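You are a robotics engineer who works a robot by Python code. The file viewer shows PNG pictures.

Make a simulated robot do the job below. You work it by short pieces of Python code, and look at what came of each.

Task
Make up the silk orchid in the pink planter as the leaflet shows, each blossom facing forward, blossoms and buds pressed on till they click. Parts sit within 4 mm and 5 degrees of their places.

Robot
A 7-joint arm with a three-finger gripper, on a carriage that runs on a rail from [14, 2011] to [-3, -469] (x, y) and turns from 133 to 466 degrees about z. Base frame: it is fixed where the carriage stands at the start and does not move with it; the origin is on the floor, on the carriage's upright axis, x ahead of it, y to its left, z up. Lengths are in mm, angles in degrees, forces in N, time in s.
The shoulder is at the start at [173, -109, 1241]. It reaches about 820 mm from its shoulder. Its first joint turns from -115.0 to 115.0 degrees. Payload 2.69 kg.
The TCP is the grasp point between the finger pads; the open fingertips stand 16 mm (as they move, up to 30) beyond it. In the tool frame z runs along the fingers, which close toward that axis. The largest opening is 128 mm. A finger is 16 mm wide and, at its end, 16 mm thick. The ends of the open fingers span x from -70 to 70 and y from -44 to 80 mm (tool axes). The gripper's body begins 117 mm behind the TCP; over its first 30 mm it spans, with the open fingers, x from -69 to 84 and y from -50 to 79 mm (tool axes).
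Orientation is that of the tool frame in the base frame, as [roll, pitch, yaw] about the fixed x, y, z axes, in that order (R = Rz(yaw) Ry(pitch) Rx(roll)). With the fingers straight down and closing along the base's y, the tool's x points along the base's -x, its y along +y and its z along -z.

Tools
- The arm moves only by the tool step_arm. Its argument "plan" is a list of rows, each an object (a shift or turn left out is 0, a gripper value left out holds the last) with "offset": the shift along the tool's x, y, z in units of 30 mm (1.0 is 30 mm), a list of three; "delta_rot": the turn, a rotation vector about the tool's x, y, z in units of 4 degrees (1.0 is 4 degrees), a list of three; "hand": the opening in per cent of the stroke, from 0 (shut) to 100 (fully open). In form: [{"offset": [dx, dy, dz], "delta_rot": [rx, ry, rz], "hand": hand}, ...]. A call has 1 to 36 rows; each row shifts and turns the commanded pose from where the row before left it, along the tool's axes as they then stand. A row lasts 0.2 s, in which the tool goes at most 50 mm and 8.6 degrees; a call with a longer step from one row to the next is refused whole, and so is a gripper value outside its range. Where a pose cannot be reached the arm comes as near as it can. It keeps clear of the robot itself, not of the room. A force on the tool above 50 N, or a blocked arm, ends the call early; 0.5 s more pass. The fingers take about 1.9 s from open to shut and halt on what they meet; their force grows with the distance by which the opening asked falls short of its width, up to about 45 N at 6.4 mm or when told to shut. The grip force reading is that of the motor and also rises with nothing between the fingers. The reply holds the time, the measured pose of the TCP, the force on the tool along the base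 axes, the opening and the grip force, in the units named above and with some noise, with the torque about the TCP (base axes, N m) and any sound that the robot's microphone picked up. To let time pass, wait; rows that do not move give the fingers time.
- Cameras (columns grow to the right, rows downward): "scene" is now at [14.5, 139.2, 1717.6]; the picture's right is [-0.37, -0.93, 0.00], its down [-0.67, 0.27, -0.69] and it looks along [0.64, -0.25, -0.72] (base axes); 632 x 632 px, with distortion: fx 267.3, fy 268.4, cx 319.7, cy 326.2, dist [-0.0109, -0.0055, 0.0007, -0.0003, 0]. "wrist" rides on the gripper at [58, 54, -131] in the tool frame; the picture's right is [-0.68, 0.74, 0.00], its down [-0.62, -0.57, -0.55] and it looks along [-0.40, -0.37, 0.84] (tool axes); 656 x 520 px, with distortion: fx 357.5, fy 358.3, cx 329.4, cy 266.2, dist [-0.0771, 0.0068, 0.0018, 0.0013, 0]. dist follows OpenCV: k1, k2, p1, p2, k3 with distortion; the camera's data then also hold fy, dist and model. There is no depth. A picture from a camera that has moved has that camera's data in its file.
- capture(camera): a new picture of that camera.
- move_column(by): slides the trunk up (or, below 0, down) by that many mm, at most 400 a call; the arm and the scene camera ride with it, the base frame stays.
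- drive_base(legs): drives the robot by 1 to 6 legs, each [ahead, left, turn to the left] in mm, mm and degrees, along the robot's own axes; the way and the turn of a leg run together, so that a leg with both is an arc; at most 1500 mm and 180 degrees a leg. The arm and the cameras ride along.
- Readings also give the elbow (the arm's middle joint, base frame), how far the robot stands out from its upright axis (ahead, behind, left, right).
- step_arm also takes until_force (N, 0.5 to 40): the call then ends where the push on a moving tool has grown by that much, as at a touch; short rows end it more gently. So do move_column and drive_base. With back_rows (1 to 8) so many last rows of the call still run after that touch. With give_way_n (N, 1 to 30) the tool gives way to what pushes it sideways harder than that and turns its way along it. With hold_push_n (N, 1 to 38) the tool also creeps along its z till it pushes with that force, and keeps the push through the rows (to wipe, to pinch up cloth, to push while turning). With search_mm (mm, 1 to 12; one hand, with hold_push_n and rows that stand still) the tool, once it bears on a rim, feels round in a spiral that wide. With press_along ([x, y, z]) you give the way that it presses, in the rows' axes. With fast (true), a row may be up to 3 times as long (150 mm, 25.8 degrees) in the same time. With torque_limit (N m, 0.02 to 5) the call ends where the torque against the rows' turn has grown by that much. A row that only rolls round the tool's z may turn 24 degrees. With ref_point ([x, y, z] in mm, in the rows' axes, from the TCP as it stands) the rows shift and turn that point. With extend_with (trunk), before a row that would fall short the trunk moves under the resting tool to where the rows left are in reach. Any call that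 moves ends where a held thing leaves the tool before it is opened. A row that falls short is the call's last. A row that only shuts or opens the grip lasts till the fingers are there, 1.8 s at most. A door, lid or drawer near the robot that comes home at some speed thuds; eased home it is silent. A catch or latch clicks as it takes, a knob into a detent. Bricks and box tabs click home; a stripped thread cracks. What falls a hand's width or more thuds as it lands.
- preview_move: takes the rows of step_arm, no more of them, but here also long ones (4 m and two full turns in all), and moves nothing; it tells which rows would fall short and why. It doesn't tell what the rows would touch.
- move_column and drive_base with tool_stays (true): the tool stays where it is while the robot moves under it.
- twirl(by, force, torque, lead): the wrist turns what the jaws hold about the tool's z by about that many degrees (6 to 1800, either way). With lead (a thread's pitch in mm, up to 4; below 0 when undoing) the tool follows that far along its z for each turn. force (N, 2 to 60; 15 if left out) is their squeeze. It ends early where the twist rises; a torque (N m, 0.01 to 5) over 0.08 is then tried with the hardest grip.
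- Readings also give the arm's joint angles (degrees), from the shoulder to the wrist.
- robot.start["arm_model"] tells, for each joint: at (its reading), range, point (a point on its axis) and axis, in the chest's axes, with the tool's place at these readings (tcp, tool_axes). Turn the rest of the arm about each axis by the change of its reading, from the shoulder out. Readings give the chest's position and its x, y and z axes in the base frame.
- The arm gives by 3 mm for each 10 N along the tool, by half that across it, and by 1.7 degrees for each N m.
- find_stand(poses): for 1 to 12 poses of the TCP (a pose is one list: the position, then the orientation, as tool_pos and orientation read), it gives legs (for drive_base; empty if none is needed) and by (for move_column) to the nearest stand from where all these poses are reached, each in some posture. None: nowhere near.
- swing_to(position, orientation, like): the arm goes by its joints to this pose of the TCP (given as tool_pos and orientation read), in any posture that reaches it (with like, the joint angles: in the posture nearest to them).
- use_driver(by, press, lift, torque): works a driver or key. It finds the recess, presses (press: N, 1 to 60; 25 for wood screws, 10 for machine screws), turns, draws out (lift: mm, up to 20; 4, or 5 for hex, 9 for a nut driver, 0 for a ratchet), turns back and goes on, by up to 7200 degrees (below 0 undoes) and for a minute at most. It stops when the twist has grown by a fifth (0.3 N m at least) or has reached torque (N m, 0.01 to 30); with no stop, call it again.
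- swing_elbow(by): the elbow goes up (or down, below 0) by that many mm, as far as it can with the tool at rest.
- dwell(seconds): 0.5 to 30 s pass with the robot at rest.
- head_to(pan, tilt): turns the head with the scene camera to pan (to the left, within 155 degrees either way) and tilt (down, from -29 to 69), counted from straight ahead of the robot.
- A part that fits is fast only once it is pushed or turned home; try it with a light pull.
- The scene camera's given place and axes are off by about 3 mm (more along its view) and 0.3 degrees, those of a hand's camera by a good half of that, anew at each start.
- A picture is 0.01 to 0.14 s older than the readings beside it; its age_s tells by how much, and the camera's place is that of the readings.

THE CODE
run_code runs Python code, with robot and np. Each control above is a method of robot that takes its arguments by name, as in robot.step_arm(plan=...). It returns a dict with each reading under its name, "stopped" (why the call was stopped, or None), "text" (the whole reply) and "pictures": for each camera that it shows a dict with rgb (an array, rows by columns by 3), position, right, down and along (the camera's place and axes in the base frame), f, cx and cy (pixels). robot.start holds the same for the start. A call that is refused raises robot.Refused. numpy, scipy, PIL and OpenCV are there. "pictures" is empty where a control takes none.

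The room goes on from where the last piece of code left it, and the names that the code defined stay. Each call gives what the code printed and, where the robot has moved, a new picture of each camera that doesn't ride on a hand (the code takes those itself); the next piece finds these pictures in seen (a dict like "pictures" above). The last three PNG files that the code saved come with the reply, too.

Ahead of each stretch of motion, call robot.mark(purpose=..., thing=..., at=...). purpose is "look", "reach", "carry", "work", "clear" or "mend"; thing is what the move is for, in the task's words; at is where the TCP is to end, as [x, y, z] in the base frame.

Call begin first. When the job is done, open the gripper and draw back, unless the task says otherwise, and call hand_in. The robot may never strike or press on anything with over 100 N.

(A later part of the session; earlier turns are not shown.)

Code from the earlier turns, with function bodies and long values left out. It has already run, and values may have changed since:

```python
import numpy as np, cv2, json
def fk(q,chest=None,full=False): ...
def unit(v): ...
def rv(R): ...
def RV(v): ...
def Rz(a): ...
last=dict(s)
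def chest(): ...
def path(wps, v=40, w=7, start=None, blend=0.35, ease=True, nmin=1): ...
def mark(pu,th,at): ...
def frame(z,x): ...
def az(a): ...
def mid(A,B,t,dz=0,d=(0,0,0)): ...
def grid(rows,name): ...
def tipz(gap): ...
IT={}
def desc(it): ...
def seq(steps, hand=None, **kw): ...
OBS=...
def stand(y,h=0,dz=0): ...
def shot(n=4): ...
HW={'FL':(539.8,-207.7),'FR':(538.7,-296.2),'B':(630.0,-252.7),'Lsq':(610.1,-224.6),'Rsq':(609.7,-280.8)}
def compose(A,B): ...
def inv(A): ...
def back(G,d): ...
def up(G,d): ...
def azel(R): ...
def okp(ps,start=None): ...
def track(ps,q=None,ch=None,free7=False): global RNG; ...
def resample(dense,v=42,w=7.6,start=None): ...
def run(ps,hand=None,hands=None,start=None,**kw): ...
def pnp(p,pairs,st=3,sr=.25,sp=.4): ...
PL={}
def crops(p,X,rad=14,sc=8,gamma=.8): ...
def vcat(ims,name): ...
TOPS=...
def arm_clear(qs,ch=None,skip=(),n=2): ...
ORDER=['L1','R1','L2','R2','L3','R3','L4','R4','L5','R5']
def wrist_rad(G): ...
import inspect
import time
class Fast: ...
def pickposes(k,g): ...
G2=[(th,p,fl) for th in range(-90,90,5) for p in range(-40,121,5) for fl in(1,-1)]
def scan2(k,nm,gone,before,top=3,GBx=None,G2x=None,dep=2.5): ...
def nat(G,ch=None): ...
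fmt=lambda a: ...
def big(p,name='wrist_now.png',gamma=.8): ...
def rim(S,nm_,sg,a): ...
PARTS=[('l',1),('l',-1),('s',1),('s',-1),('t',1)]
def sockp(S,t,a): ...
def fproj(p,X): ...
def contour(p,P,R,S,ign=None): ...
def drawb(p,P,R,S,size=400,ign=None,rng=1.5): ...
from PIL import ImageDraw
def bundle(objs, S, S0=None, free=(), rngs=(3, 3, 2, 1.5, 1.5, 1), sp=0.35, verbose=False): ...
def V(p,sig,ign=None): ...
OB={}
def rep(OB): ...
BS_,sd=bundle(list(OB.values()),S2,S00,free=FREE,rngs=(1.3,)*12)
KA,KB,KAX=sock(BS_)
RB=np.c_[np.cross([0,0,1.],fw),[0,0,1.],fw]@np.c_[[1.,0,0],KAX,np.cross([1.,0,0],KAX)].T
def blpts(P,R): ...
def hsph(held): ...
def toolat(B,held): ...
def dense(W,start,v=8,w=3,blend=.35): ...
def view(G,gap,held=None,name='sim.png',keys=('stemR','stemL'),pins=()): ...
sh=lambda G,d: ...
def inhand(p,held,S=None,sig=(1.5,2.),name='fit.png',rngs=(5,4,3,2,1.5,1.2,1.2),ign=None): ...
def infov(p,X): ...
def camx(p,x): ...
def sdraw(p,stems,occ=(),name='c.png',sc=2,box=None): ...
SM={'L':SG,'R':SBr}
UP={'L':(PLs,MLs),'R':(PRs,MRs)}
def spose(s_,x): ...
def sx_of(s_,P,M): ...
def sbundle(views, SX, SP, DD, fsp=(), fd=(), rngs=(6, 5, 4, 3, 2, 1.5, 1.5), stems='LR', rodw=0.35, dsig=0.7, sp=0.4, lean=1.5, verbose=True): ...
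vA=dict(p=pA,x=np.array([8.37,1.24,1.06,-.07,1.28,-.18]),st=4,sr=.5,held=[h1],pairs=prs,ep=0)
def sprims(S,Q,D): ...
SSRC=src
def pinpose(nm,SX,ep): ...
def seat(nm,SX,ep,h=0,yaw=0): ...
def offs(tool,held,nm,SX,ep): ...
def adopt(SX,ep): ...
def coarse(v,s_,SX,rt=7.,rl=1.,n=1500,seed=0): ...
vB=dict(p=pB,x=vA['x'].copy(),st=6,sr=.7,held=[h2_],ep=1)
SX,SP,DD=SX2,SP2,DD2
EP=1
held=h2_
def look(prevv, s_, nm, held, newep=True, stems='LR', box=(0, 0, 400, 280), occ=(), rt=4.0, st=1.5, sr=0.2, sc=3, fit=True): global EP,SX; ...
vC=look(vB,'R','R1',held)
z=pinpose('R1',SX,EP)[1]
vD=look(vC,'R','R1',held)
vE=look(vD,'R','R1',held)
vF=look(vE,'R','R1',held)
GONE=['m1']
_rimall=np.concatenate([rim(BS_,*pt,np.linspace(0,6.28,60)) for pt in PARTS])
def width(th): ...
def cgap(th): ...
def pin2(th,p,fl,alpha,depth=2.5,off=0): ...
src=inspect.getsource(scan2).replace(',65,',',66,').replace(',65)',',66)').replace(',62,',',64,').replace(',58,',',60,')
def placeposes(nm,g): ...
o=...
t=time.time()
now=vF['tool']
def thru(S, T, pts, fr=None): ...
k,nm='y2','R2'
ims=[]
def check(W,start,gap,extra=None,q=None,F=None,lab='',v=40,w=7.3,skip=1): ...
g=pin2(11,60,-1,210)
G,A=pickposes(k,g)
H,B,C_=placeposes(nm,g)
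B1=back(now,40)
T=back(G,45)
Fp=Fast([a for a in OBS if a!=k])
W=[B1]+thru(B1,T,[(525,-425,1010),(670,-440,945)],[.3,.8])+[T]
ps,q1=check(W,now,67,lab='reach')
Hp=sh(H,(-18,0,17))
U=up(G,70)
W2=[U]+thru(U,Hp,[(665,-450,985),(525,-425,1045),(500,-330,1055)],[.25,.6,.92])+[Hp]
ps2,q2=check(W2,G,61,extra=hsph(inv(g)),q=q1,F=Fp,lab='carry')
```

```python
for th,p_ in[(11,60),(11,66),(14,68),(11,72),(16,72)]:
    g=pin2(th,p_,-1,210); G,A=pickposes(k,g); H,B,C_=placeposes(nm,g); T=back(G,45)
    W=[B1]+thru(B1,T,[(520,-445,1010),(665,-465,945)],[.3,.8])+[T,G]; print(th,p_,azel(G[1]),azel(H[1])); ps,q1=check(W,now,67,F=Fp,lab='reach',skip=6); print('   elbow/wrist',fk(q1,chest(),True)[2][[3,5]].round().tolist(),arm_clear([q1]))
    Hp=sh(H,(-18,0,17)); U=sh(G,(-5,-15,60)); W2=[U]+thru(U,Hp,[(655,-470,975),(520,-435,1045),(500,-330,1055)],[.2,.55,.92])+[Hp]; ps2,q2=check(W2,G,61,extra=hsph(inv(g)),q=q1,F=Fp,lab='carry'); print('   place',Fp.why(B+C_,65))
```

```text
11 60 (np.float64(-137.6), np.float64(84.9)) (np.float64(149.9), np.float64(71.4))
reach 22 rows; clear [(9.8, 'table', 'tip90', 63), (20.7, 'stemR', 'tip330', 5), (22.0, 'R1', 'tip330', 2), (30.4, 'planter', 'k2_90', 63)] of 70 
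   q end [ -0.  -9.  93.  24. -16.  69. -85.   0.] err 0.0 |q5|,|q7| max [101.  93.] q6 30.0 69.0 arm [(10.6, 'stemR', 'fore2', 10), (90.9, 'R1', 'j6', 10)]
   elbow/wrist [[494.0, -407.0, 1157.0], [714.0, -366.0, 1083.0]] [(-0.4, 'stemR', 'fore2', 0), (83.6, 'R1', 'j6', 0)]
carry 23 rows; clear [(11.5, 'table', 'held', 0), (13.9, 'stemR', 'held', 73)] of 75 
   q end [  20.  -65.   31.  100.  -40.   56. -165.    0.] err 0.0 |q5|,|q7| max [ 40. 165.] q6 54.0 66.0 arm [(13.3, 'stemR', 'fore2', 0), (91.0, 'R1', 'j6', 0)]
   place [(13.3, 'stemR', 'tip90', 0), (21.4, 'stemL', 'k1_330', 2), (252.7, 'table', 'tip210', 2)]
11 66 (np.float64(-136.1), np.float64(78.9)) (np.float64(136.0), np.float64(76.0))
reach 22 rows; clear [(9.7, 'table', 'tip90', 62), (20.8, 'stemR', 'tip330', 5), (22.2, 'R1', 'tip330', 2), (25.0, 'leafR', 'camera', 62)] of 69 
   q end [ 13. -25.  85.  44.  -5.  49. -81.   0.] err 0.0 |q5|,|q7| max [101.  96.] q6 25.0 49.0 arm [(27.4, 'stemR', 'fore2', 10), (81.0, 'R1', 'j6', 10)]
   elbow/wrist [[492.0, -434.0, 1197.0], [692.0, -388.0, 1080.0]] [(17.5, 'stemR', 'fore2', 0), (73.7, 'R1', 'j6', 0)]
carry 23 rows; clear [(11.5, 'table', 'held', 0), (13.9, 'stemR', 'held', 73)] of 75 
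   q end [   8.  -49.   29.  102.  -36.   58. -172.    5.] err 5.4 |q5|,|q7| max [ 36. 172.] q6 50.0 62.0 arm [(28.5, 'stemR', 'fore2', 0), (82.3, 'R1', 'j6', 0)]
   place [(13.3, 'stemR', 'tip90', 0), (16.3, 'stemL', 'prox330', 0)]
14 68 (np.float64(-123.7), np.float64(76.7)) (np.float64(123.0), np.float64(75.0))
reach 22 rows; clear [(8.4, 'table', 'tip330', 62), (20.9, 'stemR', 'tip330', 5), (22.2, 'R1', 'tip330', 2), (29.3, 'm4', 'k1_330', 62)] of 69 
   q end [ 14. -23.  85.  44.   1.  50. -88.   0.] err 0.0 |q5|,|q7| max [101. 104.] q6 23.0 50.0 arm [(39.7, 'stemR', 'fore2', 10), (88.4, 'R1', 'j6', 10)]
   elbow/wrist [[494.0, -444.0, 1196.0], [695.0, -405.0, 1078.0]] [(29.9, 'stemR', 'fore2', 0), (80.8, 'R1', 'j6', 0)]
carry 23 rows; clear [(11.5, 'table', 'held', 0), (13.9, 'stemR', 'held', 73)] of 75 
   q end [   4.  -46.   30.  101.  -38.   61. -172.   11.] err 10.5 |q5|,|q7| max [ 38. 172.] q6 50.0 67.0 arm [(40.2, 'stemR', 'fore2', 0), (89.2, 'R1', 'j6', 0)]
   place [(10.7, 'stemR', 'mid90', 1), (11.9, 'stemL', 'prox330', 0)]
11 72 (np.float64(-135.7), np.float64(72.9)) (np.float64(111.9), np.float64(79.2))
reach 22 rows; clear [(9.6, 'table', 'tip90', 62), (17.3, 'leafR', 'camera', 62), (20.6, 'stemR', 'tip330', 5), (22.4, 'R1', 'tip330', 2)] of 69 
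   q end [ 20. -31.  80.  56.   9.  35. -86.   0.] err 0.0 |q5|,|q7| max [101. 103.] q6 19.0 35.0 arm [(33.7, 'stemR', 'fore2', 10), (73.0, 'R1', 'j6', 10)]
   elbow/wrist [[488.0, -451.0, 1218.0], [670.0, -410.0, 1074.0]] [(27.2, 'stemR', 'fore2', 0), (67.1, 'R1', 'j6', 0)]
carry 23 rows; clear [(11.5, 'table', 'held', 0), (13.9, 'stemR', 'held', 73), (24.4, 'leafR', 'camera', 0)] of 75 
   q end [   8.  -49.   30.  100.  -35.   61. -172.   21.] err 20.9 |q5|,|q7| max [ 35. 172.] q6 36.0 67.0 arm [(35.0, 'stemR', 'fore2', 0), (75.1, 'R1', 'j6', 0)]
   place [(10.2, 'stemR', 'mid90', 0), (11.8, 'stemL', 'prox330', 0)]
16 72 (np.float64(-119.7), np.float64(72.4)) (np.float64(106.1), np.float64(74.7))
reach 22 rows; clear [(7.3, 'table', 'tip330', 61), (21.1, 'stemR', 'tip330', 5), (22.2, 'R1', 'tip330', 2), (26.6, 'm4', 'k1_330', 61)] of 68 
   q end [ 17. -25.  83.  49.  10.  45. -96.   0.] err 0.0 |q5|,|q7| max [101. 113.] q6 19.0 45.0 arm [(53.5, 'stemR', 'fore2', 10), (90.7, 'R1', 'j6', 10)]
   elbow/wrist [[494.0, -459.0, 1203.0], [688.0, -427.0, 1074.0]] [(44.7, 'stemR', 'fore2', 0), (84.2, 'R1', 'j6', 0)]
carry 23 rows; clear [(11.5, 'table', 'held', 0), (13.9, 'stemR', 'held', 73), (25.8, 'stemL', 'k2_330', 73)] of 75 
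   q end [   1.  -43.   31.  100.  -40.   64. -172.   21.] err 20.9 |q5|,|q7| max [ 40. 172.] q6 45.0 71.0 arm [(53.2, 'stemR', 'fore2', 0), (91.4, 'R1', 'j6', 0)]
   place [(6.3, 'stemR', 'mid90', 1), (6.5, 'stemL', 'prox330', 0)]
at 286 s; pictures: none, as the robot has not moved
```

```python
for th in(11,14,17,20):
  for p_ in(58,61,64,67):
    g=pin2(th,p_,-1,210); G,A=pickposes(k,g); H,B,C_=placeposes(nm,g); qa=nat(G); qb=nat(H)
    if isinstance(qa,str): print(th,p_,qa); continue
    print(th,p_,'wr %.0f'%wrist_rad(G),fmt(qa),arm_clear([qa],n=1)[0][:3],'pick %.1f'%Fp(A,68).min(),'|',fmt(qb),'place %.1f'%Fp(B+C_,65).min())
g=pin2(14,66,-1,210); H,B,C_=placeposes(nm,g)
for y,h,dz in[(-462,1.3,-57),(-462,1.3,40),(-462,1.3,-140),(-462,-20,-57),(-462,20,-57),(-350,0,-57)]: print(y,h,dz,fmt(nat(H,stand(y,h,dz))))
```

```text
11 58 wr 723 [-8, 0, 96, 16, -20, 77, -88] (-11.8, 'stemR', 'fore2') pick 10.0 | [33, -80, 40, 88, -41, 58, -165] place 13.3
11 61 wr 712 [4, -15, 91, 28, -14, 65, -83] (4.5, 'stemR', 'fore2') pick 9.9 | [32, -77, 41, 84, -39, 62, -171] place 13.3
11 64 wr 701 [12, -24, 87, 37, -9, 56, -81] (13.1, 'stemR', 'fore2') pick 9.8 | [31, -74, 42, 81, -37, 67, -176] place 13.3
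11 67 wr 690 [17, -29, 85, 43, -4, 49, -81] (18.8, 'stemR', 'fore2') pick 9.7 | [29, -71, 43, 77, -35, 71, 179] place 13.3
14 58 out 13
14 61 wr 722 [-5, -1, 96, 16, -15, 76, -93] (1.2, 'stemR', 'fore2') pick 8.6 | [31, -77, 42, 83, -41, 66, -172] place 14.1
14 64 wr 711 [8, -18, 90, 31, -8, 62, -88] (19.0, 'stemR', 'fore2') pick 8.6 | [29, -74, 43, 79, -39, 70, -177] place 13.1
14 67 wr 700 [15, -25, 87, 39, -2, 54, -87] (27.4, 'stemR', 'fore2') pick 8.5 | [28, -71, 45, 76, -38, 75, 178] place 11.5
17 58 out 21
17 61 out 9
17 64 wr 721 [1, -7, 94, 22, -9, 72, -96] (20.2, 'stemR', 'fore2') pick 7.0 | [27, -73, 44, 78, -42, 73, -178] place 10.3
17 67 wr 711 [11, -19, 89, 33, -2, 61, -94] (34.0, 'stemR', 'fore2') pick 6.9 | [26, -70, 46, 74, -41, 78, 177] place 9.0
20 58 out 29
20 61 out 19
20 64 out 8
20 67 wr 721 [4, -8, 94, 23, -4, 71, -101] (36.1, 'stemR', 'fore2') pick 5.4 | [24, -69, 47, 72, -44, 81, 177] place 6.2
-462 1.3 -57 [29, -72, 44, 77, -38, 73, 180]
-462 1.3 40 [28, -71, 54, 82, -37, 55, -169]
-462 1.3 -140 [27, -70, 37, 69, -43, 91, 168]
-462 -20 -57 [9, -76, 49, 67, -40, 79, 177]
-462 20 -57 [44, -66, 40, 85, -38, 67, -180]
-350 0 -57 [41, -75, 37, 91, -37, 61, 177]
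at 286 s; pictures: none, as the robot has not moved
```

```python
def rolled(ds,ang,start,s0=0.,s1=1.):
    # add a roll about the tool's z, shared out evenly along the way
    c=np.r_[0,np.cumsum([max(np.linalg.norm(b[0]-a[0])/40,np.linalg.norm(rv(a[1].T@b[1]))/7.3) for a,b in zip([start]+ds,ds)])][1:]; c=np.clip((c/c[-1]-s0)/(s1-s0),0,1)
    return [(p_,R@Rz(ang*t)) for (p_,R),t in zip(ds,c)]
def checkd(ds,start,gap,extra=None,q=None,F=None,lab='',v=42,w=7.8,skip=1):
    F=F or Fast(list(OBS)); ps=resample(ds,v=v,w=w,start=start); tr=track(ps,q=q)
    print(lab,len(ps),'rows; clear',F.why(ds[skip:],gap,extra=extra,n=4),'of',len(ds),'\n   q end',tr[-1].round(),'err %.1f'%tr[:,7].max(),'|q5|,|q7| max',np.abs(tr[:,[4,6]]).max(0).round(),'q6',tr[:,5].min().round(),tr[:,5].max().round(),'arm',arm_clear(tr[::2])); return ps,tr[-1,:7]
g=pin2(14,68,-1,90); G,A=pickposes(k,g); H,B,C_=placeposes(nm,g); T=back(G,45); T2=back(pickposes(k,pin2(14,68,-1,210))[0],45); ang=rv(T2[1].T@T[1]); print(ang)
W=[B1]+thru(B1,T2,[(520,-445,1010),(665,-465,945)],[.3,.8])+[T2]; ds=rolled(dense(W,now),ang[2],now,.1,.95); ps,q1=checkd(ds,now,67,lab='reach',skip=6); print(Fp.why(A,68))
Hp=sh(H,(-20,0,30)); U=sh(G,(-5,-15,60)); W2=[U]+thru(U,Hp,[(655,-470,975),(520,-435,1050),(500,-330,1065)],[.2,.55,.92])+[Hp]; ps2,q2=check(W2,G,61,extra=hsph(inv(g)),q=q1,F=Fp,lab='carry'); print('   place',Fp.why(B+C_,65))
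print(okp(ps[1::2]+[G]+ps2[1::2]+[Hp,H],now))
grid([[view(sh(H,d),61,inv(g),keys=('stemR','stemL','R1'),pins=['R2','R3','R4','L2']) for d in[(-20,0,30),(0,0,16)]]],'sim.png')
```

```text
[  0.   0. 120.]
reach 35 rows; clear [(11.8, 'stemR', 'camera', 41), (21.9, 'R1', 'tip330', 2), (26.1, 'y2', 'tip210', 56), (54.9, 'table', 'tip210', 55)] of 63 
   q end [ 25. -37.  79.  45.  -2.  55.  34.   0.] err 0.0 |q5|,|q7| max [101.  79.] q6 26.0 55.0 arm [(51.5, 'stemR', 'fore2', 17), (98.9, 'R1', 'j6', 17)]
[(8.5, 'table', 'tip210', 0), (29.0, 'm4', 'k1_210', 0)]
carry 23 rows; clear [(11.5, 'table', 'held', 0), (16.1, 'stemR', 'camera', 22)] of 75 
   q end [ 24. -68.  38.  81. -38.  78. -63.   0.] err 0.0 |q5|,|q7| max [38. 63.] q6 54.0 78.0 arm [(39.1, 'stemR', 'fore2', 0), (89.2, 'R1', 'j6', 0)]
   place [(10.7, 'stemR', 'mid330', 1), (11.9, 'stemL', 'prox210', 0)]
(True, 'every row is in reach')
at 286 s; pictures: scene, sim.png
```

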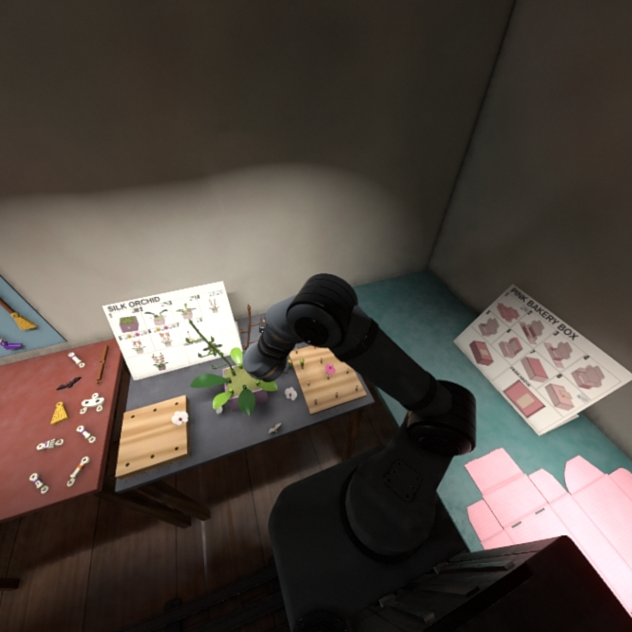

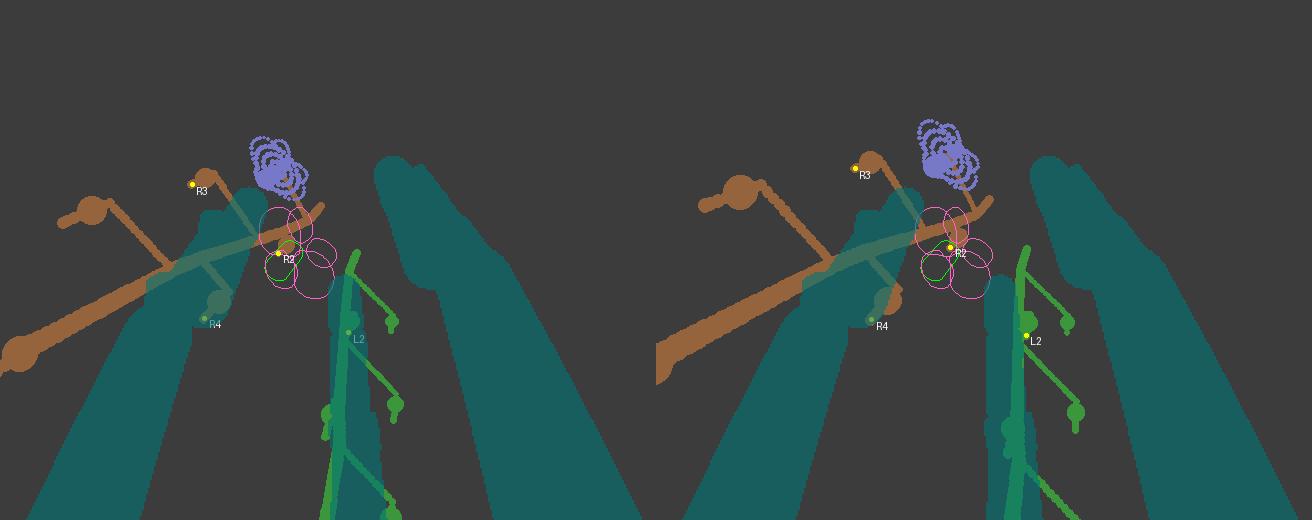

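```python
W=[B1]+thru(B1,T2,[(520,-455,1005),(670,-490,935)],[.3,.75])+[T2]; ds=rolled(dense(W,now),ang[2],now,.1,.95); ps,q1=checkd(ds,now,67,lab='reach',skip=6)
mark('clear','magenta blossom',B1[0]); seq([{'g':68}],quiet=True); mark('reach','yellow blossom',G[0]); run(ps,start=now)
def lying(p,k,name='fit.png',surf=None,guess=None):
    # a lying blossom seen from near: its pose in the readings' frame. Returns the hand's pose in the map
    P0=IT[k]['P']+(0 if guess is None else guess); best=None; R0_=IT[k]['R']
    o=dict(P=P0.copy(),R=R0_.copy(),views=[V(p,.001)],prior=lambda P,R:np.r_[(P-P0)/np.array([4,4,2.5]),rv(R@R0_.T)/1.2]); bundle([o],BS_,rngs=(9,9,7,6,5,4,3,2,1.5,1.2,1.2)); v=o['views'][0]
    d=IT[k]['P']-o['P']; print(k,'seen',desc(o),'| map',desc(IT[k]),'| offset',d.round(1),'rms',v.get('rms'),v.get('n'),v.get('ns'),'sd',np.sqrt(np.diag(o['cov']))[:3].round(2))
    if name: drawb(p,o['P'],o['R'],BS_,500).save(name)
    return o
p=shot(); big(p); o=lying(p,k,guess=p['tool'][0]-T[0]); print(p['tool'][0]-T[0])
```

```text
reach 35 rows; clear [(15.2, 'stemR', 'camera', 45), (21.3, 'R1', 'tip330', 3), (26.1, 'y2', 'tip210', 57), (54.6, 'table', 'tip210', 56)] of 64 
   q end [ 24. -35.  79.  46.  -2.  54.  34.   0.] err 0.0 |q5|,|q7| max [101.  79.] q6 25.0 54.0 arm [(51.7, 'stemR', 'fore2', 17), (98.9, 'R1', 'j6', 17)]
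t 293.7 pos [725.0, -360.6, 855.3] ori [166.1, -1.7, 136.8] F [-0.6, -0.6, -0.1] T [0.01, -0.03, -0.03] gap 67.5 gf 0.2 
 q [25.4, -37.4, 77.2, 48.4, -0.8, 51.7, 34.6] chest [-3.4, -465.7, 1204.5]  
  >> joints allow a turn about the tool's z of: [140.0, -200.0]
 cam-err [-0.82  0.34  5.09] [ 0.05 -0.85 -0.02]
y2 seen P [ 721.43 -364.24  783.74] az 45.0 el 34.9 roll -8.9 | map P [ 719.49 -362.6   781.77] az 45.3 el 35.1 roll -9.2 | offset [-1.9  1.6 -2. ] rms 0.1 154 8 sd [0.06 0.15 0.53]
[-0.82  0.34  5.09]
at 294 s; pictures: scene, wrist_now.png, fit.png
```

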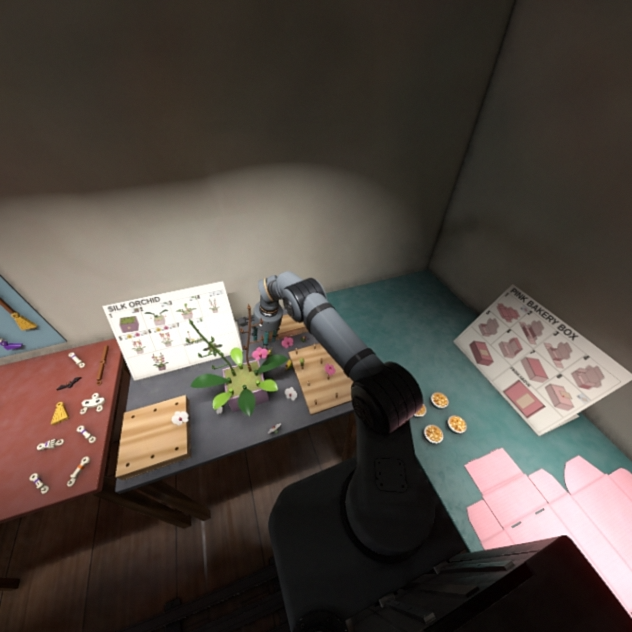

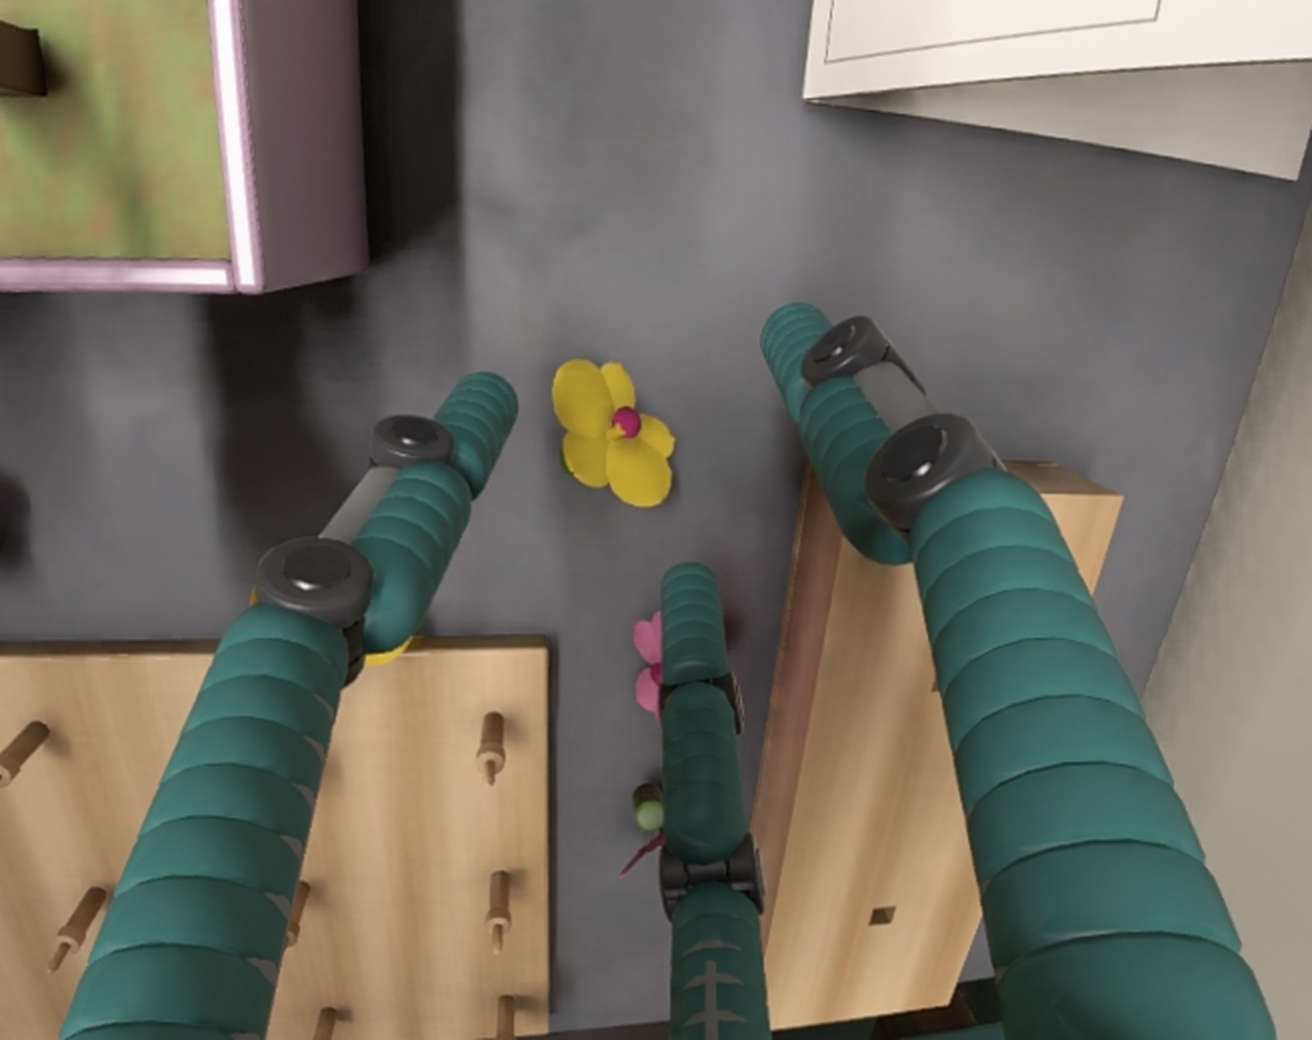

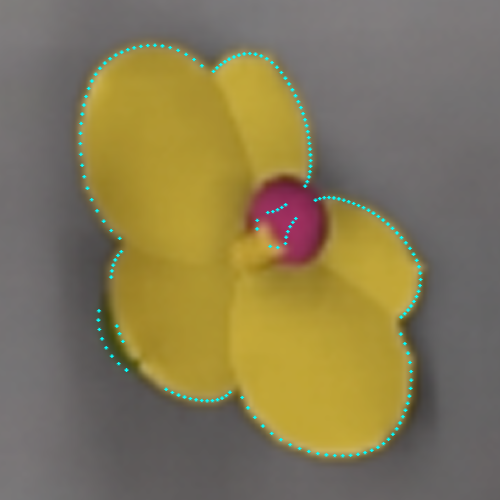

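```python
def take(k,g,o,p,via=(),close=53,v=22):
    d=IT[k]['P']-o['P']; now=(p['tool'][0]+d,p['tool'][1]); G=compose((IT[k]['P'],o['R']),g); Fp=Fast([a for a in OBS if a!=k]); W=list(via)+[G]
    print('way in',Fp.why(dense(W,now,v=4),last['finger_gap'],n=2),'blossom',Fast([k]).why(dense(W,now,v=3),last['finger_gap'],n=1))
    r=run(path(W,start=now,v=v,w=4),start=now,until_force=7)
    if r['stopped']: return None,None
    seq([{'g':close}]); p=shot(); h=inhand(p,inv(g),rngs=(7,6,5,4,3,2,1.5,1.2,1.2),sig=(2.,2.)); big(p); return h,p
held,p=take(k,g,o,p)
```

```text
way in [(8.2, 'table', 'tip210', 13), (28.9, 'm4', 'k1_210', 13)] blossom [(2.7, 'y2', 'tip210', 14)]
t 295.9 pos [732.3, -353.3, 806.0] ori [166.7, -2.6, 136.9] F [0.1, -0.2, 0.1] T [-0.01, -0.01, 0.02] gap 67.5 gf 0.0 
 q [16.8, -26.8, 87.2, 37.9, -0.5, 54.0, 31.5] chest [-3.2, -465.7, 1204.5]  
  >> joints allow a turn about the tool's z of: [150.0, -200.0]
 cam-err [ 1.64 -1.48  0.9 ] [ 0.45 -0.35  0.11]
t 301.1 pos [732.1, -353.0, 806.0] ori [166.7, -2.6, 136.9] F [-0.4, -0.6, 0.0] T [0.01, 0.04, 0.03] gap 58.5 gf 22.0 
 q [17.0, -27.0, 87.1, 38.1, -0.4, 53.8, 31.6] chest [-3.3, -465.7, 1204.5]  
  >> mean force: [-0.01, 0.01, -0.01]
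  >> joints allow a turn about the tool's z of: [150.0, -200.0]
in hand: shift [ 0.18  0.58 -1.32] turn(blossom axes) [0.43 0.64 0.43] rms 0.09 124 0 sd [0.05 0.18 0.46 0.27 0.28 0.2 ]
at 301 s; pictures: scene, fit.png, wrist_now.png
```

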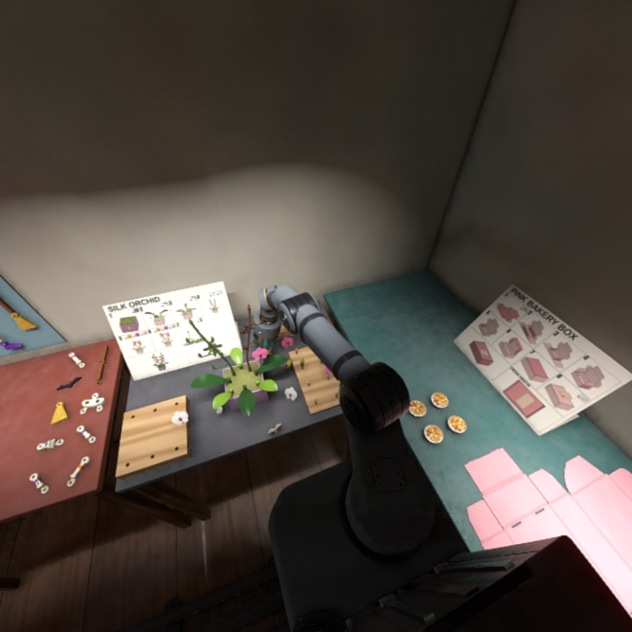

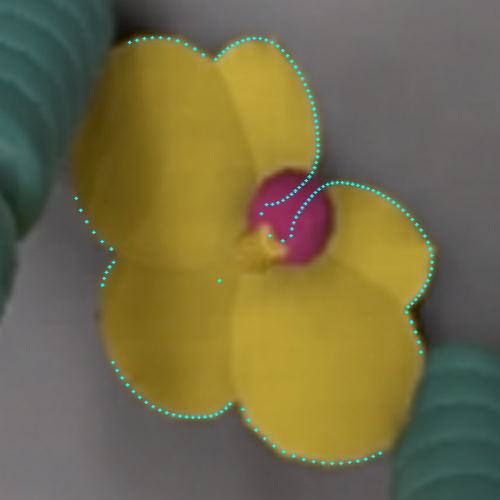

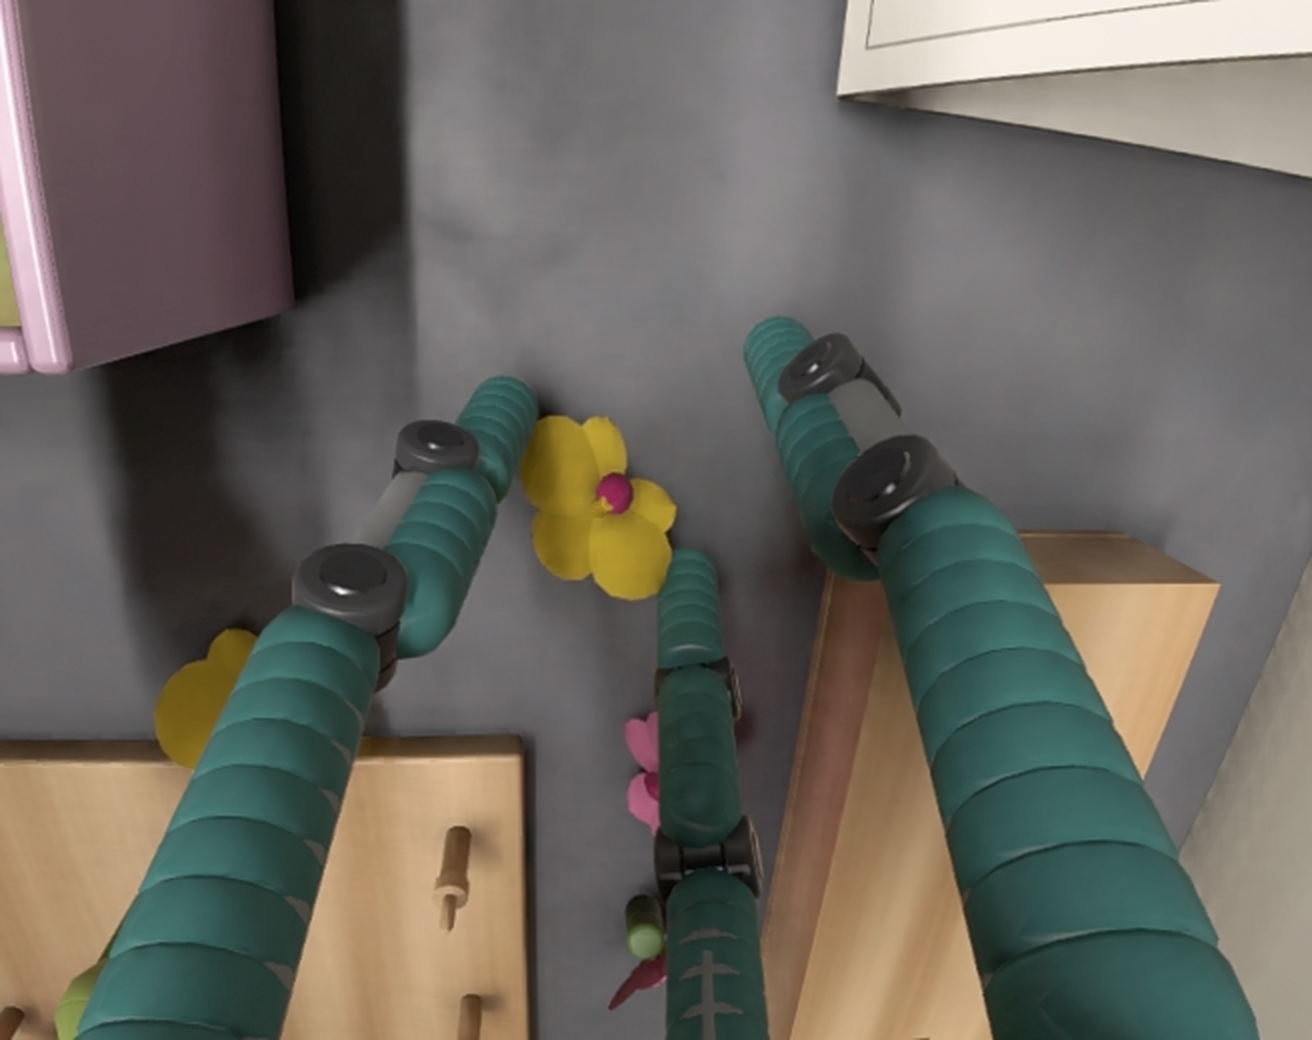

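```python
pT=o['views'][0]['p']; pG=p
X=np.array([[680,-472.5,808.5],[680,-552.5,808.5],[600,-552.5,808.5],[839,-562.5,803],[889,-372.5,803],[889,-632.5,803],[647.9,-317.79,852]]); q_=camx(pT,np.r_[-1.9,1.6,-2,0,0,0])
X2=np.array([[680,-472.5,808.5],[889,-372.5,803],[647.9,-317.79,852],[698,-442,775]])
vcat([crops(q_,X[:4],rad=14,sc=8),crops(q_,X[4:],rad=14,sc=8),crops(camx(pG,np.r_[-1.9,1.6,-2,0,0,0]),X2,rad=14,sc=8)],'c.png')
```

```text
[[243.5, 392.4], [248.6, 475.4], [137.6, 482.3], [441.6, 458.4]]
[[562.1, 245.8], [475.3, 502.6], [133.4, 144.3]]
[[223.2, 465.4], [612.1, 289.1], [37.6, 183.8], [257.8, 378.3]]
at 301 s; pictures: c.png
```

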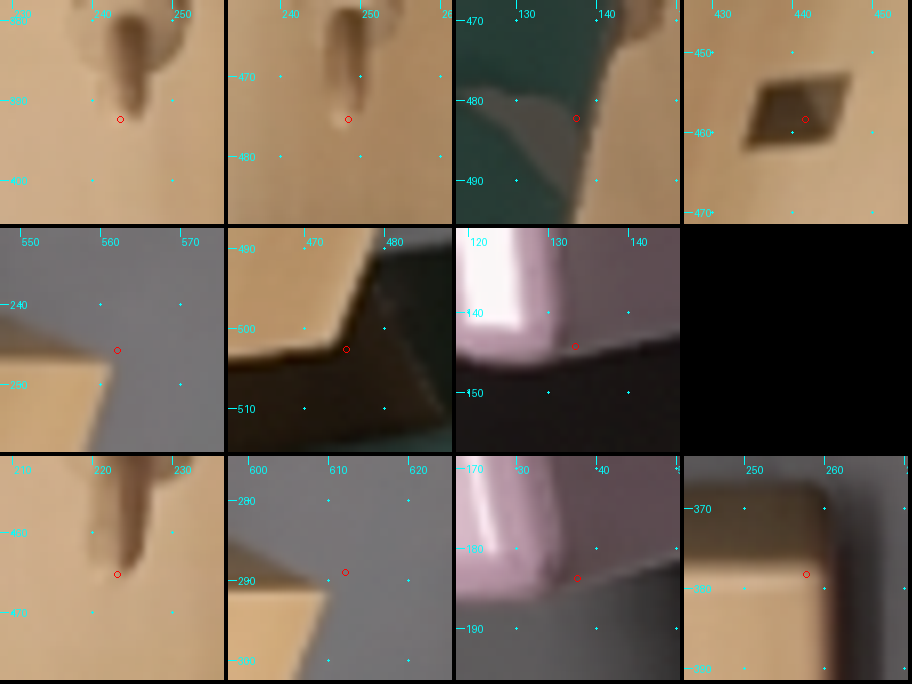

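```python
los=unit(held[0]-np.array([58,54,-131.])); held=(held[0]+los*.8,held[1]); OBS.pop('y2'); GONE.append('y2'); now=(pG['tool'][0]+[-1.9,1.6,-.5],pG['tool'][1]); H=toolat(seat(nm,SX,EP),held)
Hp=sh(H,(-20,0,23)); U=sh(now,(-5,-15,60)); W2=[U]+thru(U,Hp,[(655,-485,970),(515,-445,1050),(495,-330,1062)],[.2,.55,.92])+[Hp]; ps2,q2=check(W2,now,59,extra=hsph(held),lab='carry')
mark('carry','yellow blossom',H[0]); run(ps2,start=now); p=shot(); big(p); h1=inhand(p,held)
```

```text
carry 23 rows; clear [(12.5, 'table', 'held', 0), (19.3, 'stemR', 'held', 75)] of 77 
   q end [ 22. -66.  38.  82. -37.  76. -62.   0.] err 0.0 |q5|,|q7| max [37. 62.] q6 53.0 76.0 arm [(41.1, 'stemR', 'fore2', 0), (90.0, 'R1', 'j6', 0)]
t 306.2 pos [543.9, -285.2, 1052.5] ori [-173.4, -12.6, -87.8] F [0.2, 0.1, -0.9] T [0.0, -0.01, 0.03] gap 58.5 gf 22.3 
 q [21.6, -64.4, 37.9, 81.0, -37.0, 77.3, -63.8] chest [-2.5, -465.3, 1203.5]  
  >> joints allow a turn about the tool's z of: [270.0, -110.0]
 cam-err [ 4.78 -0.47  2.61] [0.23 0.53 0.02]
in hand: shift [ 0.02 -0.04 -0.  ] turn(blossom axes) [-0.4  -0.24  0.26] rms 0.15 124 0 sd [0.25 0.1  0.41 0.28 0.31 0.23]
at 306 s; pictures: scene, wrist_now.png, fit.png
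```

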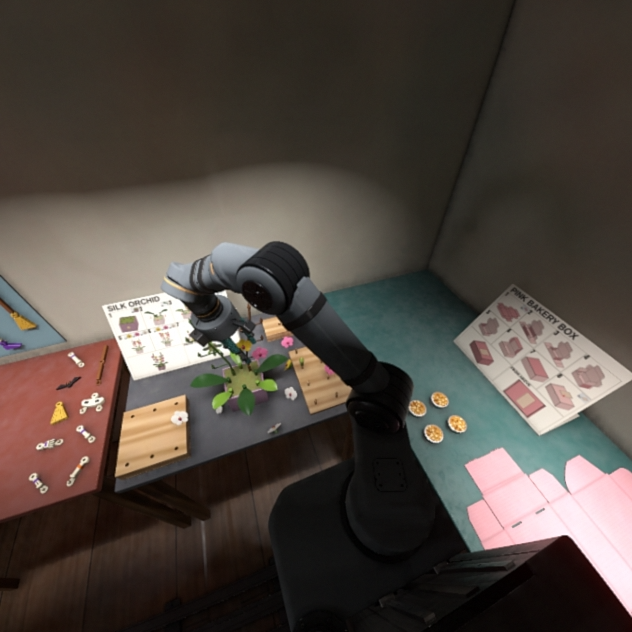

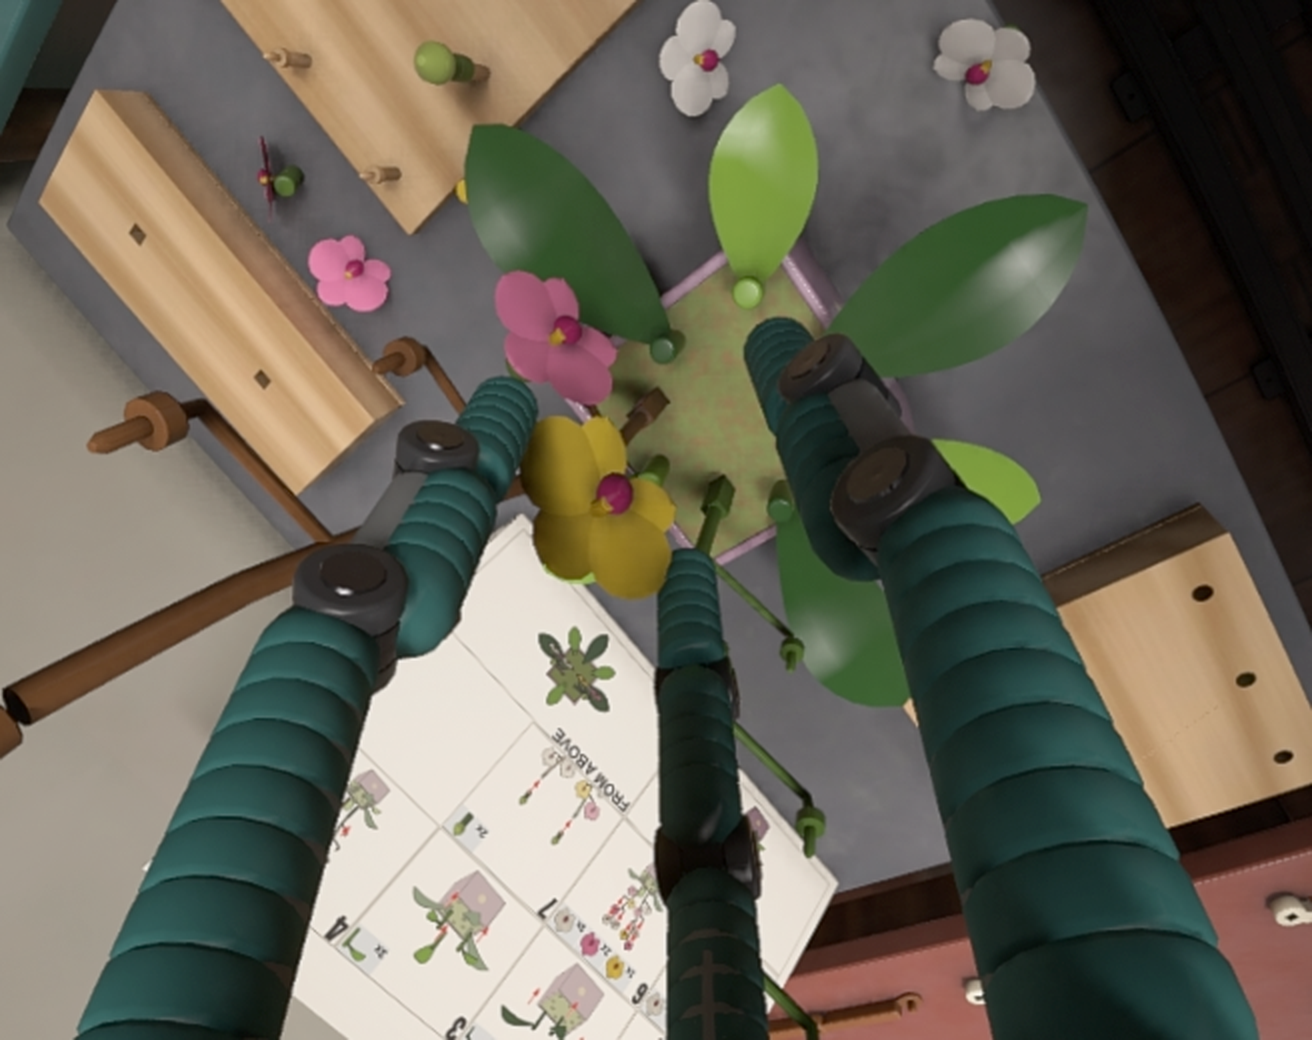

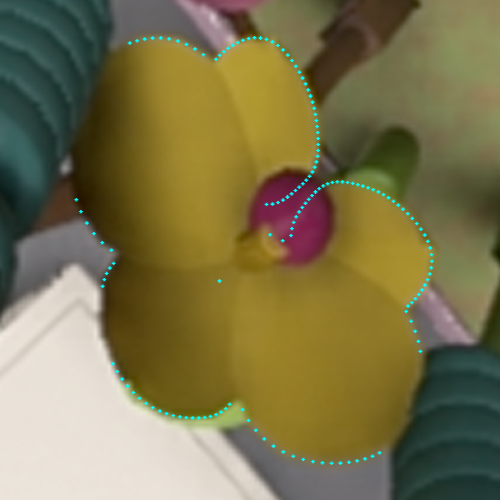

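```python
RBS={s_:UP[s_][1].T@RB for s_ in'LR'}
def battach(nm,x,DD_):
    s_,i=nm; P,M=spose(s_,x); S=SM[s_]; D=DD_[s_]; c=S['t'+i]+D.get(i,0)-[0,0,11.5]+np.array([0,SP['fo'],0])+D.get('b'+i,0); R=M@RBS[s_]@RV(D.get('r'+i,np.zeros(3))); return P+M@c-R@KA,R
def bhull(p,B):
    a=np.linspace(0,6.28,16); X=np.concatenate([rim(BS_,*pt,a) for pt in PARTS]+[sockp(BS_,np.zeros(16),a),sockp(BS_,np.ones(16),a)])*1.08@B[1].T+B[0]; X=X[infov(p,X)]
    return cv2.convexHull(fproj(p,X).astype(np.float32))[:,0] if len(X)>3 else None
src=SSRC.replace("occ=[compose(p['tool'],h) for h in v.get('held',[])]+list(v.get('occ',[])); v['rms']={}","occ=vocc(v,p,SX,DD); v['rms']={}")
src=src.replace("        for k_ in fsp: pri(","""            for nm_ in v.get('att',[]):
                s_=nm_[0]
                if s_ not in stems: continue
                x=SX[v['ep'],s_]; P,R=battach(nm_,x,DD); d0=np.linalg.norm(P-p['position'])
                if not infov(p,P[None])[0] or d0<70: continue
                ign=[h for h in[bhull(p,B) for B in occ if np.linalg.norm(B[0]-p['position'])<d0-8] if h is not None]; ids,E,N,w=corres(p,P,R,BS_,rng,ign)
                if len(ids)<10: continue
                X=mpts(BS_,ids); f_=lambda p,P,R:((fproj(p,X@R.T+P)-E)*N).sum(1)+BS_['kb']; r0=f_(p,P,R); J=[];ii=[]
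                for s2,k_ in fd:
                    if s2==s_ and k_ in(nm_[1],'b'+nm_[1],'r'+nm_[1]): J+=[(f_(p,*battach(nm_,x,{s_:{**DD[s_],k_:DD[s_][k_]+d_*.02}}))-r0)/.02 for d_ in np.eye(3)]; ii+=list(idx['d',s2,k_])
                J+=[(f_(p,*battach(nm_,x+d_*.02,DD))-r0)/.02 for d_ in np.eye(6)]+[(f_(q_,P,R)-r0)/.02 for q_ in pv]; ii+=list(idx['s',v['ep'],s_])+list(idx['v',iv])
                add(np.array(ii),np.array(J).T,r0,w**2*.6/(1+(r0/(.4*rng))**2)**1.5/sp**2/3); v['rms'][nm_]=(round(float(np.median(abs(r0))),2),len(r0))
        for k_ in fsp: pri(""").replace("[dsig*(1 if len(k_)==1 else 2.5)]*3","[dsig*(1 if len(k_)==1 else 4 if k_[0]=='r' else 2.5)]*3").replace("    if verbose:","    globals()['LASTCOV']=(Cv,idx)\n    if verbose:")
exec(src); SSRC2=src
def vocc(v,p,SX,DD_=None): return [compose(p['tool'],h) for h in v.get('held',[])]+list(v.get('occ',[]))+[battach(n_,SX[v['ep'],n_[0]],DD_ or DD) for n_ in v.get('att',[]) if (v['ep'],n_[0]) in SX]
exec(inspect.getsource(coarse).replace("occ=[compose(p['tool'],h) for h in v.get('held',[])]+list(v.get('occ',[]))","occ=vocc(v,p,SX)"))
def sshow(v,SX,sc=4,box=None,name='c.png',stems='LR'):
    p=camx(v['p'],v['x']); im=sdraw(p,[spose(s_,SX[v['ep'],s_])+(sprims(SM[s_],SP,DD[s_]),) for s_ in stems],occ=vocc(v,p,SX),sc=sc,box=box,name=None); d=ImageDraw.Draw(im); o_=np.array(box[:2]) if box else 0
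    for B,col in[(battach(n_,SX[v['ep'],n_[0]],DD),(255,255,0)) for n_ in v.get('att',[])]:
        if infov(p,B[0][None])[0] and np.linalg.norm(B[0]-p['position'])>70:
            for u_ in(contour(p,*B,BS_)[1]-o_+.5)*sc-.5: d.ellipse([u_[0]-.6,u_[1]-.6,u_[0]+.6,u_[1]+.6],fill=col)
    for nm_ in v.get('pins',[]):
        c,z_=pinpose(nm_,SX,v['ep']); a,b=(fproj(p,np.array([c,c+z_*11]))-o_+.5)*sc-.5; d.line([tuple(a),tuple(b)],fill=(255,0,0),width=2)
    for h in v.get('held',[]):
        P,R=compose(p['tool'],h); a,b=(fproj(p,np.array([P+R@KA,P+R@KB]))-o_+.5)*sc-.5; d.line([tuple(a),tuple(b)],fill=(0,255,0),width=2)
    im.save(name); return im
def sett(nm,B,x):
    # note a seated blossom's pose on its stem
    s_,i=nm; DD[s_]['b'+i]=np.zeros(3); DD[s_]['r'+i]=np.zeros(3); P,R=battach(nm,x,DD); M=spose(s_,x)[1]; DD[s_]['b'+i]=M.T@(B[0]+B[1]@KA-P-R@KA); DD[s_]['r'+i]=rv(R.T@B[1]); print(nm,'seated off',DD[s_]['b'+i].round(2),DD[s_]['r'+i].round(1))
sett('R1',compose(vF['tool'],vF['h']),SX[vF['ep'],'R'])
pH=p; X=np.array([[839,-562.5,803],[839,-442.5,803],[680,-552.5,808.5],[680,-472.5,808.5],TOPS['FR'],TOPS['R']]); vcat([crops(p,X,rad=16,sc=6)],'c.png'); print(HW)
```

```text
R1 seated off [0.01 1.27 1.69] [-0.3 -0.4 -0.3]
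[[70.3, 115.3], [133.2, 187.7], [134.5, 24.9], [183.0, 84.8], [374.3, 145.5], [332.8, 173.5]]
{'FL': (539.8, -207.4), 'FR': (538.7, -296.2), 'B': (630.0, -252.7), 'Lsq': (610.1, -224.4), 'Rsq': (609.5, -280.6)}
at 306 s; pictures: c.png
```

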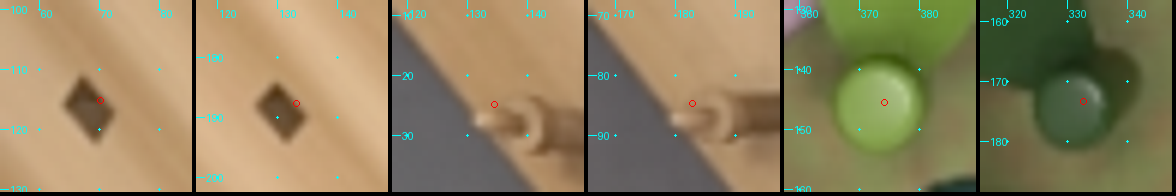

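```python
prs=list(zip(X,[(68.3,116.7),(130.7,189),(132.3,27.3),(180.5,87.2),(373.3,146),(330.4,175)])); pc_=pnp(pH,prs,st=4,sr=.5)
def xof(pc_,p): return np.r_[pc_['position']-p['position'],rv(pc_['tool'][1]@p['tool'][1].T)]
EP+=1
for a in'LR': SX[EP,a]=SX[EP-1,a].copy()
vH=dict(p=pH,x=xof(pc_,pH),st=5,sr=.7,held=[h1],att=['R1'],pairs=prs,ep=EP,pins=['R2'])
for a in'RL': P,M,_,_=coarse(vH,a,SX,rt=5); SX[EP,a]=sx_of(a,P,M)
sub={k_:x for k_,x in SX.items() if k_[0]==EP}; sub,_,_=sbundle([vH],sub,SP,DD,rngs=(6,5,4,3,3,2,2,1.5)); SX.update(sub); offs(camx(pH,vH['x'])['tool'],h1,'R2',SX,EP)
for v in(vC,vD,vE,vF): v['p0'],v['x0']=v['p'],v['x'].copy(); v['p']=camx(v['p'],v['x']); v['x']=np.zeros(6); v['st']=1.5; v['sr']=.2
vF['att']=['R1']; vF['held']=[]; VIEWS=[vA,vB,vC,vF,vH]
FD=[(s_,k_) for s_ in'LR' for k_ in('1','2','3','4','5','j1','j2','j3','j4','j5','jt','collar')]+[('R','b1'),('R','r1')]
sub={k_:x for k_,x in SX.items() if k_[0] in[v['ep'] for v in VIEWS]}; t=time.time(); sub,SP,DD=sbundle(VIEWS,sub,SP,DD,fsp=('rr','rt','rc','ch','pl','el','rp','cl','fo'),fd=FD,rngs=(4,3,2,2,1.5,1.5)); SX.update(sub); print(time.time()-t)
now=camx(pH,vH['x'])['tool']; offs(now,h1,'R2',SX,EP); sshow(vH,SX,sc=3,box=(0,120,450,440))
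```

```text
pnp [ 0.12  1.16 -0.21 -0.12  0.4  -0.08] res px [-0.2  0.4  0.3  0.5  0.  -0.5  0.3 -0.7 -1.4  0.7  0.2 -0.3] sd [1.21 1.8  2.28]
coarse R [ 0.8 -1.2 -0.   1.   0.4] score 0.56
coarse L [-0.7  1.1  0.6  0.  -0.5] score 0.46
cam [ 1.32  3.36 -2.58 -0.61  0.5  -0.01] {'pts': [-0.2, 0.5, -0.0, 0.9, 0.5, -0.6, 0.5, -0.5, -0.7, 1.1, 0.5, 0.3], 'L': (0.43, 267), 'R': (0.28, 248), 'R1': (0.23, 144)}
stem (6, 'L') [ 0.4  -0.17  0.81 -1.22 -0.99 -0.04]
stem (6, 'R') [ 0.29  1.06 -0.6   0.63  0.77  0.23]
mouth over collar 21.66 side [-15.9    0.52   0.22] turn off [-0.8  1.5 -0.2]
cam [ 8.34  3.97 -0.72 -0.55  1.22 -0.25] {'pts': [0.0, 0.2, -0.2, 0.2, -0.1, -0.5, 0.2, 0.4, 0.1, 0.2, 0.9, 0.1, -0.2, -0.0, -0.3, -0.2, -0.8, -0.8], 'L': (0.16, 316), 'R': (0.16, 339)}
cam [ 6.87  3.9  -0.84 -0.57  1.14 -0.16] {'pts': [0.1, -0.0, -0.3, 0.1, 0.2, 0.1, 0.2, 0.2, -0.2, -0.0, 0.5, -0.1, -0.1, 0.2, 0.1, -0.2, -0.5, 0.0], 'L': (0.2, 313), 'R': (0.21, 311)}
cam [ 0.05  0.23 -0.81 -0.02  0.01 -0.  ] {'L': (0.19, 315), 'R': (0.18, 320)}
cam [ 0.13  0.33 -0.82 -0.01  0.01  0.  ] {'L': (0.21, 306), 'R': (0.19, 295), 'R1': (0.18, 152)}
cam [ 0.99  3.54 -2.91 -0.61  0.44 -0.03] {'pts': [-0.2, 0.4, -0.1, 0.9, 0.3, -0.7, 0.3, -0.6, -1.0, 1.0, 0.1, 0.3], 'L': (0.26, 268), 'R': (0.23, 242), 'R1': (0.12, 144)}
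stem (0, 'R') [-0.08  0.16  0.64  0.57  1.54 -0.03]
stem (0, 'L') [ 0.28  0.12  0.3  -1.34 -0.28 -0.41]
stem (1, 'L') [-0.31  0.03  0.19 -1.06 -0.41 -0.42]
stem (1, 'R') [-0.   -0.07  0.06  0.51  0.16  0.24]
stem (2, 'L') [-0.12  0.03  0.21 -0.89 -0.24 -0.44]
stem (2, 'R') [ 0.11 -0.06 -0.08  0.71  0.45  0.17]
stem (5, 'L') [-0.06  0.07  0.26 -0.83 -0.53 -0.4 ]
stem (5, 'R') [ 0.04 -0.12 -0.12  0.53  0.6   0.29]
stem (6, 'L') [ 0.47  0.22  0.19 -1.   -1.25 -0.25]
stem (6, 'R') [0.32 0.22 0.19 0.36 0.25 0.19]
{'rr': 3.43, 'rt': 1.83, 'rc': 4.87, 'ch': 4.7, 'pl': 10.98, 'el': 11.61, 'rp': 1.91, 'cl': 2.08, 'r0': 0.95, 'tf': 0.0, 'to': 0.0, 'fo': -1.02}
{'L1': [-0.2, 0.3, -0.2], 'L2': [0.7, 0.1, 1.2], 'L3': [0.5, -0.1, 0.4], 'L4': [0.0, 0.0, 0.0], 'L5': [0.0, -0.3, 0.2], 'Lj1': [-0.6, -0.1, -1.8], 'Lj2': [-1.2, -0.5, 0.1], 'Lj3': [-1.4, -0.5, 0.5], 'Lj4': [-0.3, -0.1, 0.1], 'Lj5': [0.0, -0.4, 0.4], 'Ljt': [0.0, 0.0, 0.0], 'Lcollar': [0.9, -0.3, 0.0], 'R1': [0.0, 0.2, -0.1], 'R2': [-0.1, 0.2, 0.3], 'R3': [0.1, -0.5, -0.4], 'R4': [0.5, -0.1, 0.5], 'R5': [-0.4, 0.2, 0.6], 'Rj1': [-0.7, -0.4, -0.4], 'Rj2': [-1.5, -0.7, 0.7], 'Rj3': [-0.7, -0.6, -0.1], 'Rj4': [0.2, -1.5, -0.9], 'Rj5': [0.0, 0.2, 1.0], 'Rjt': [1.7, 0.6, -0.2], 'Rcollar': [-0.3, 0.1, 0.0], 'Rb1': [-0.3, 0.2, 0.5], 'Rr1': [-0.6, -0.0, -0.2]}
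9.362526655197144
mouth over collar 20.88 side [-14.8    0.69   0.07] turn off [-0.5  2.  -0.2]
at 306 s; pictures: c.png
```

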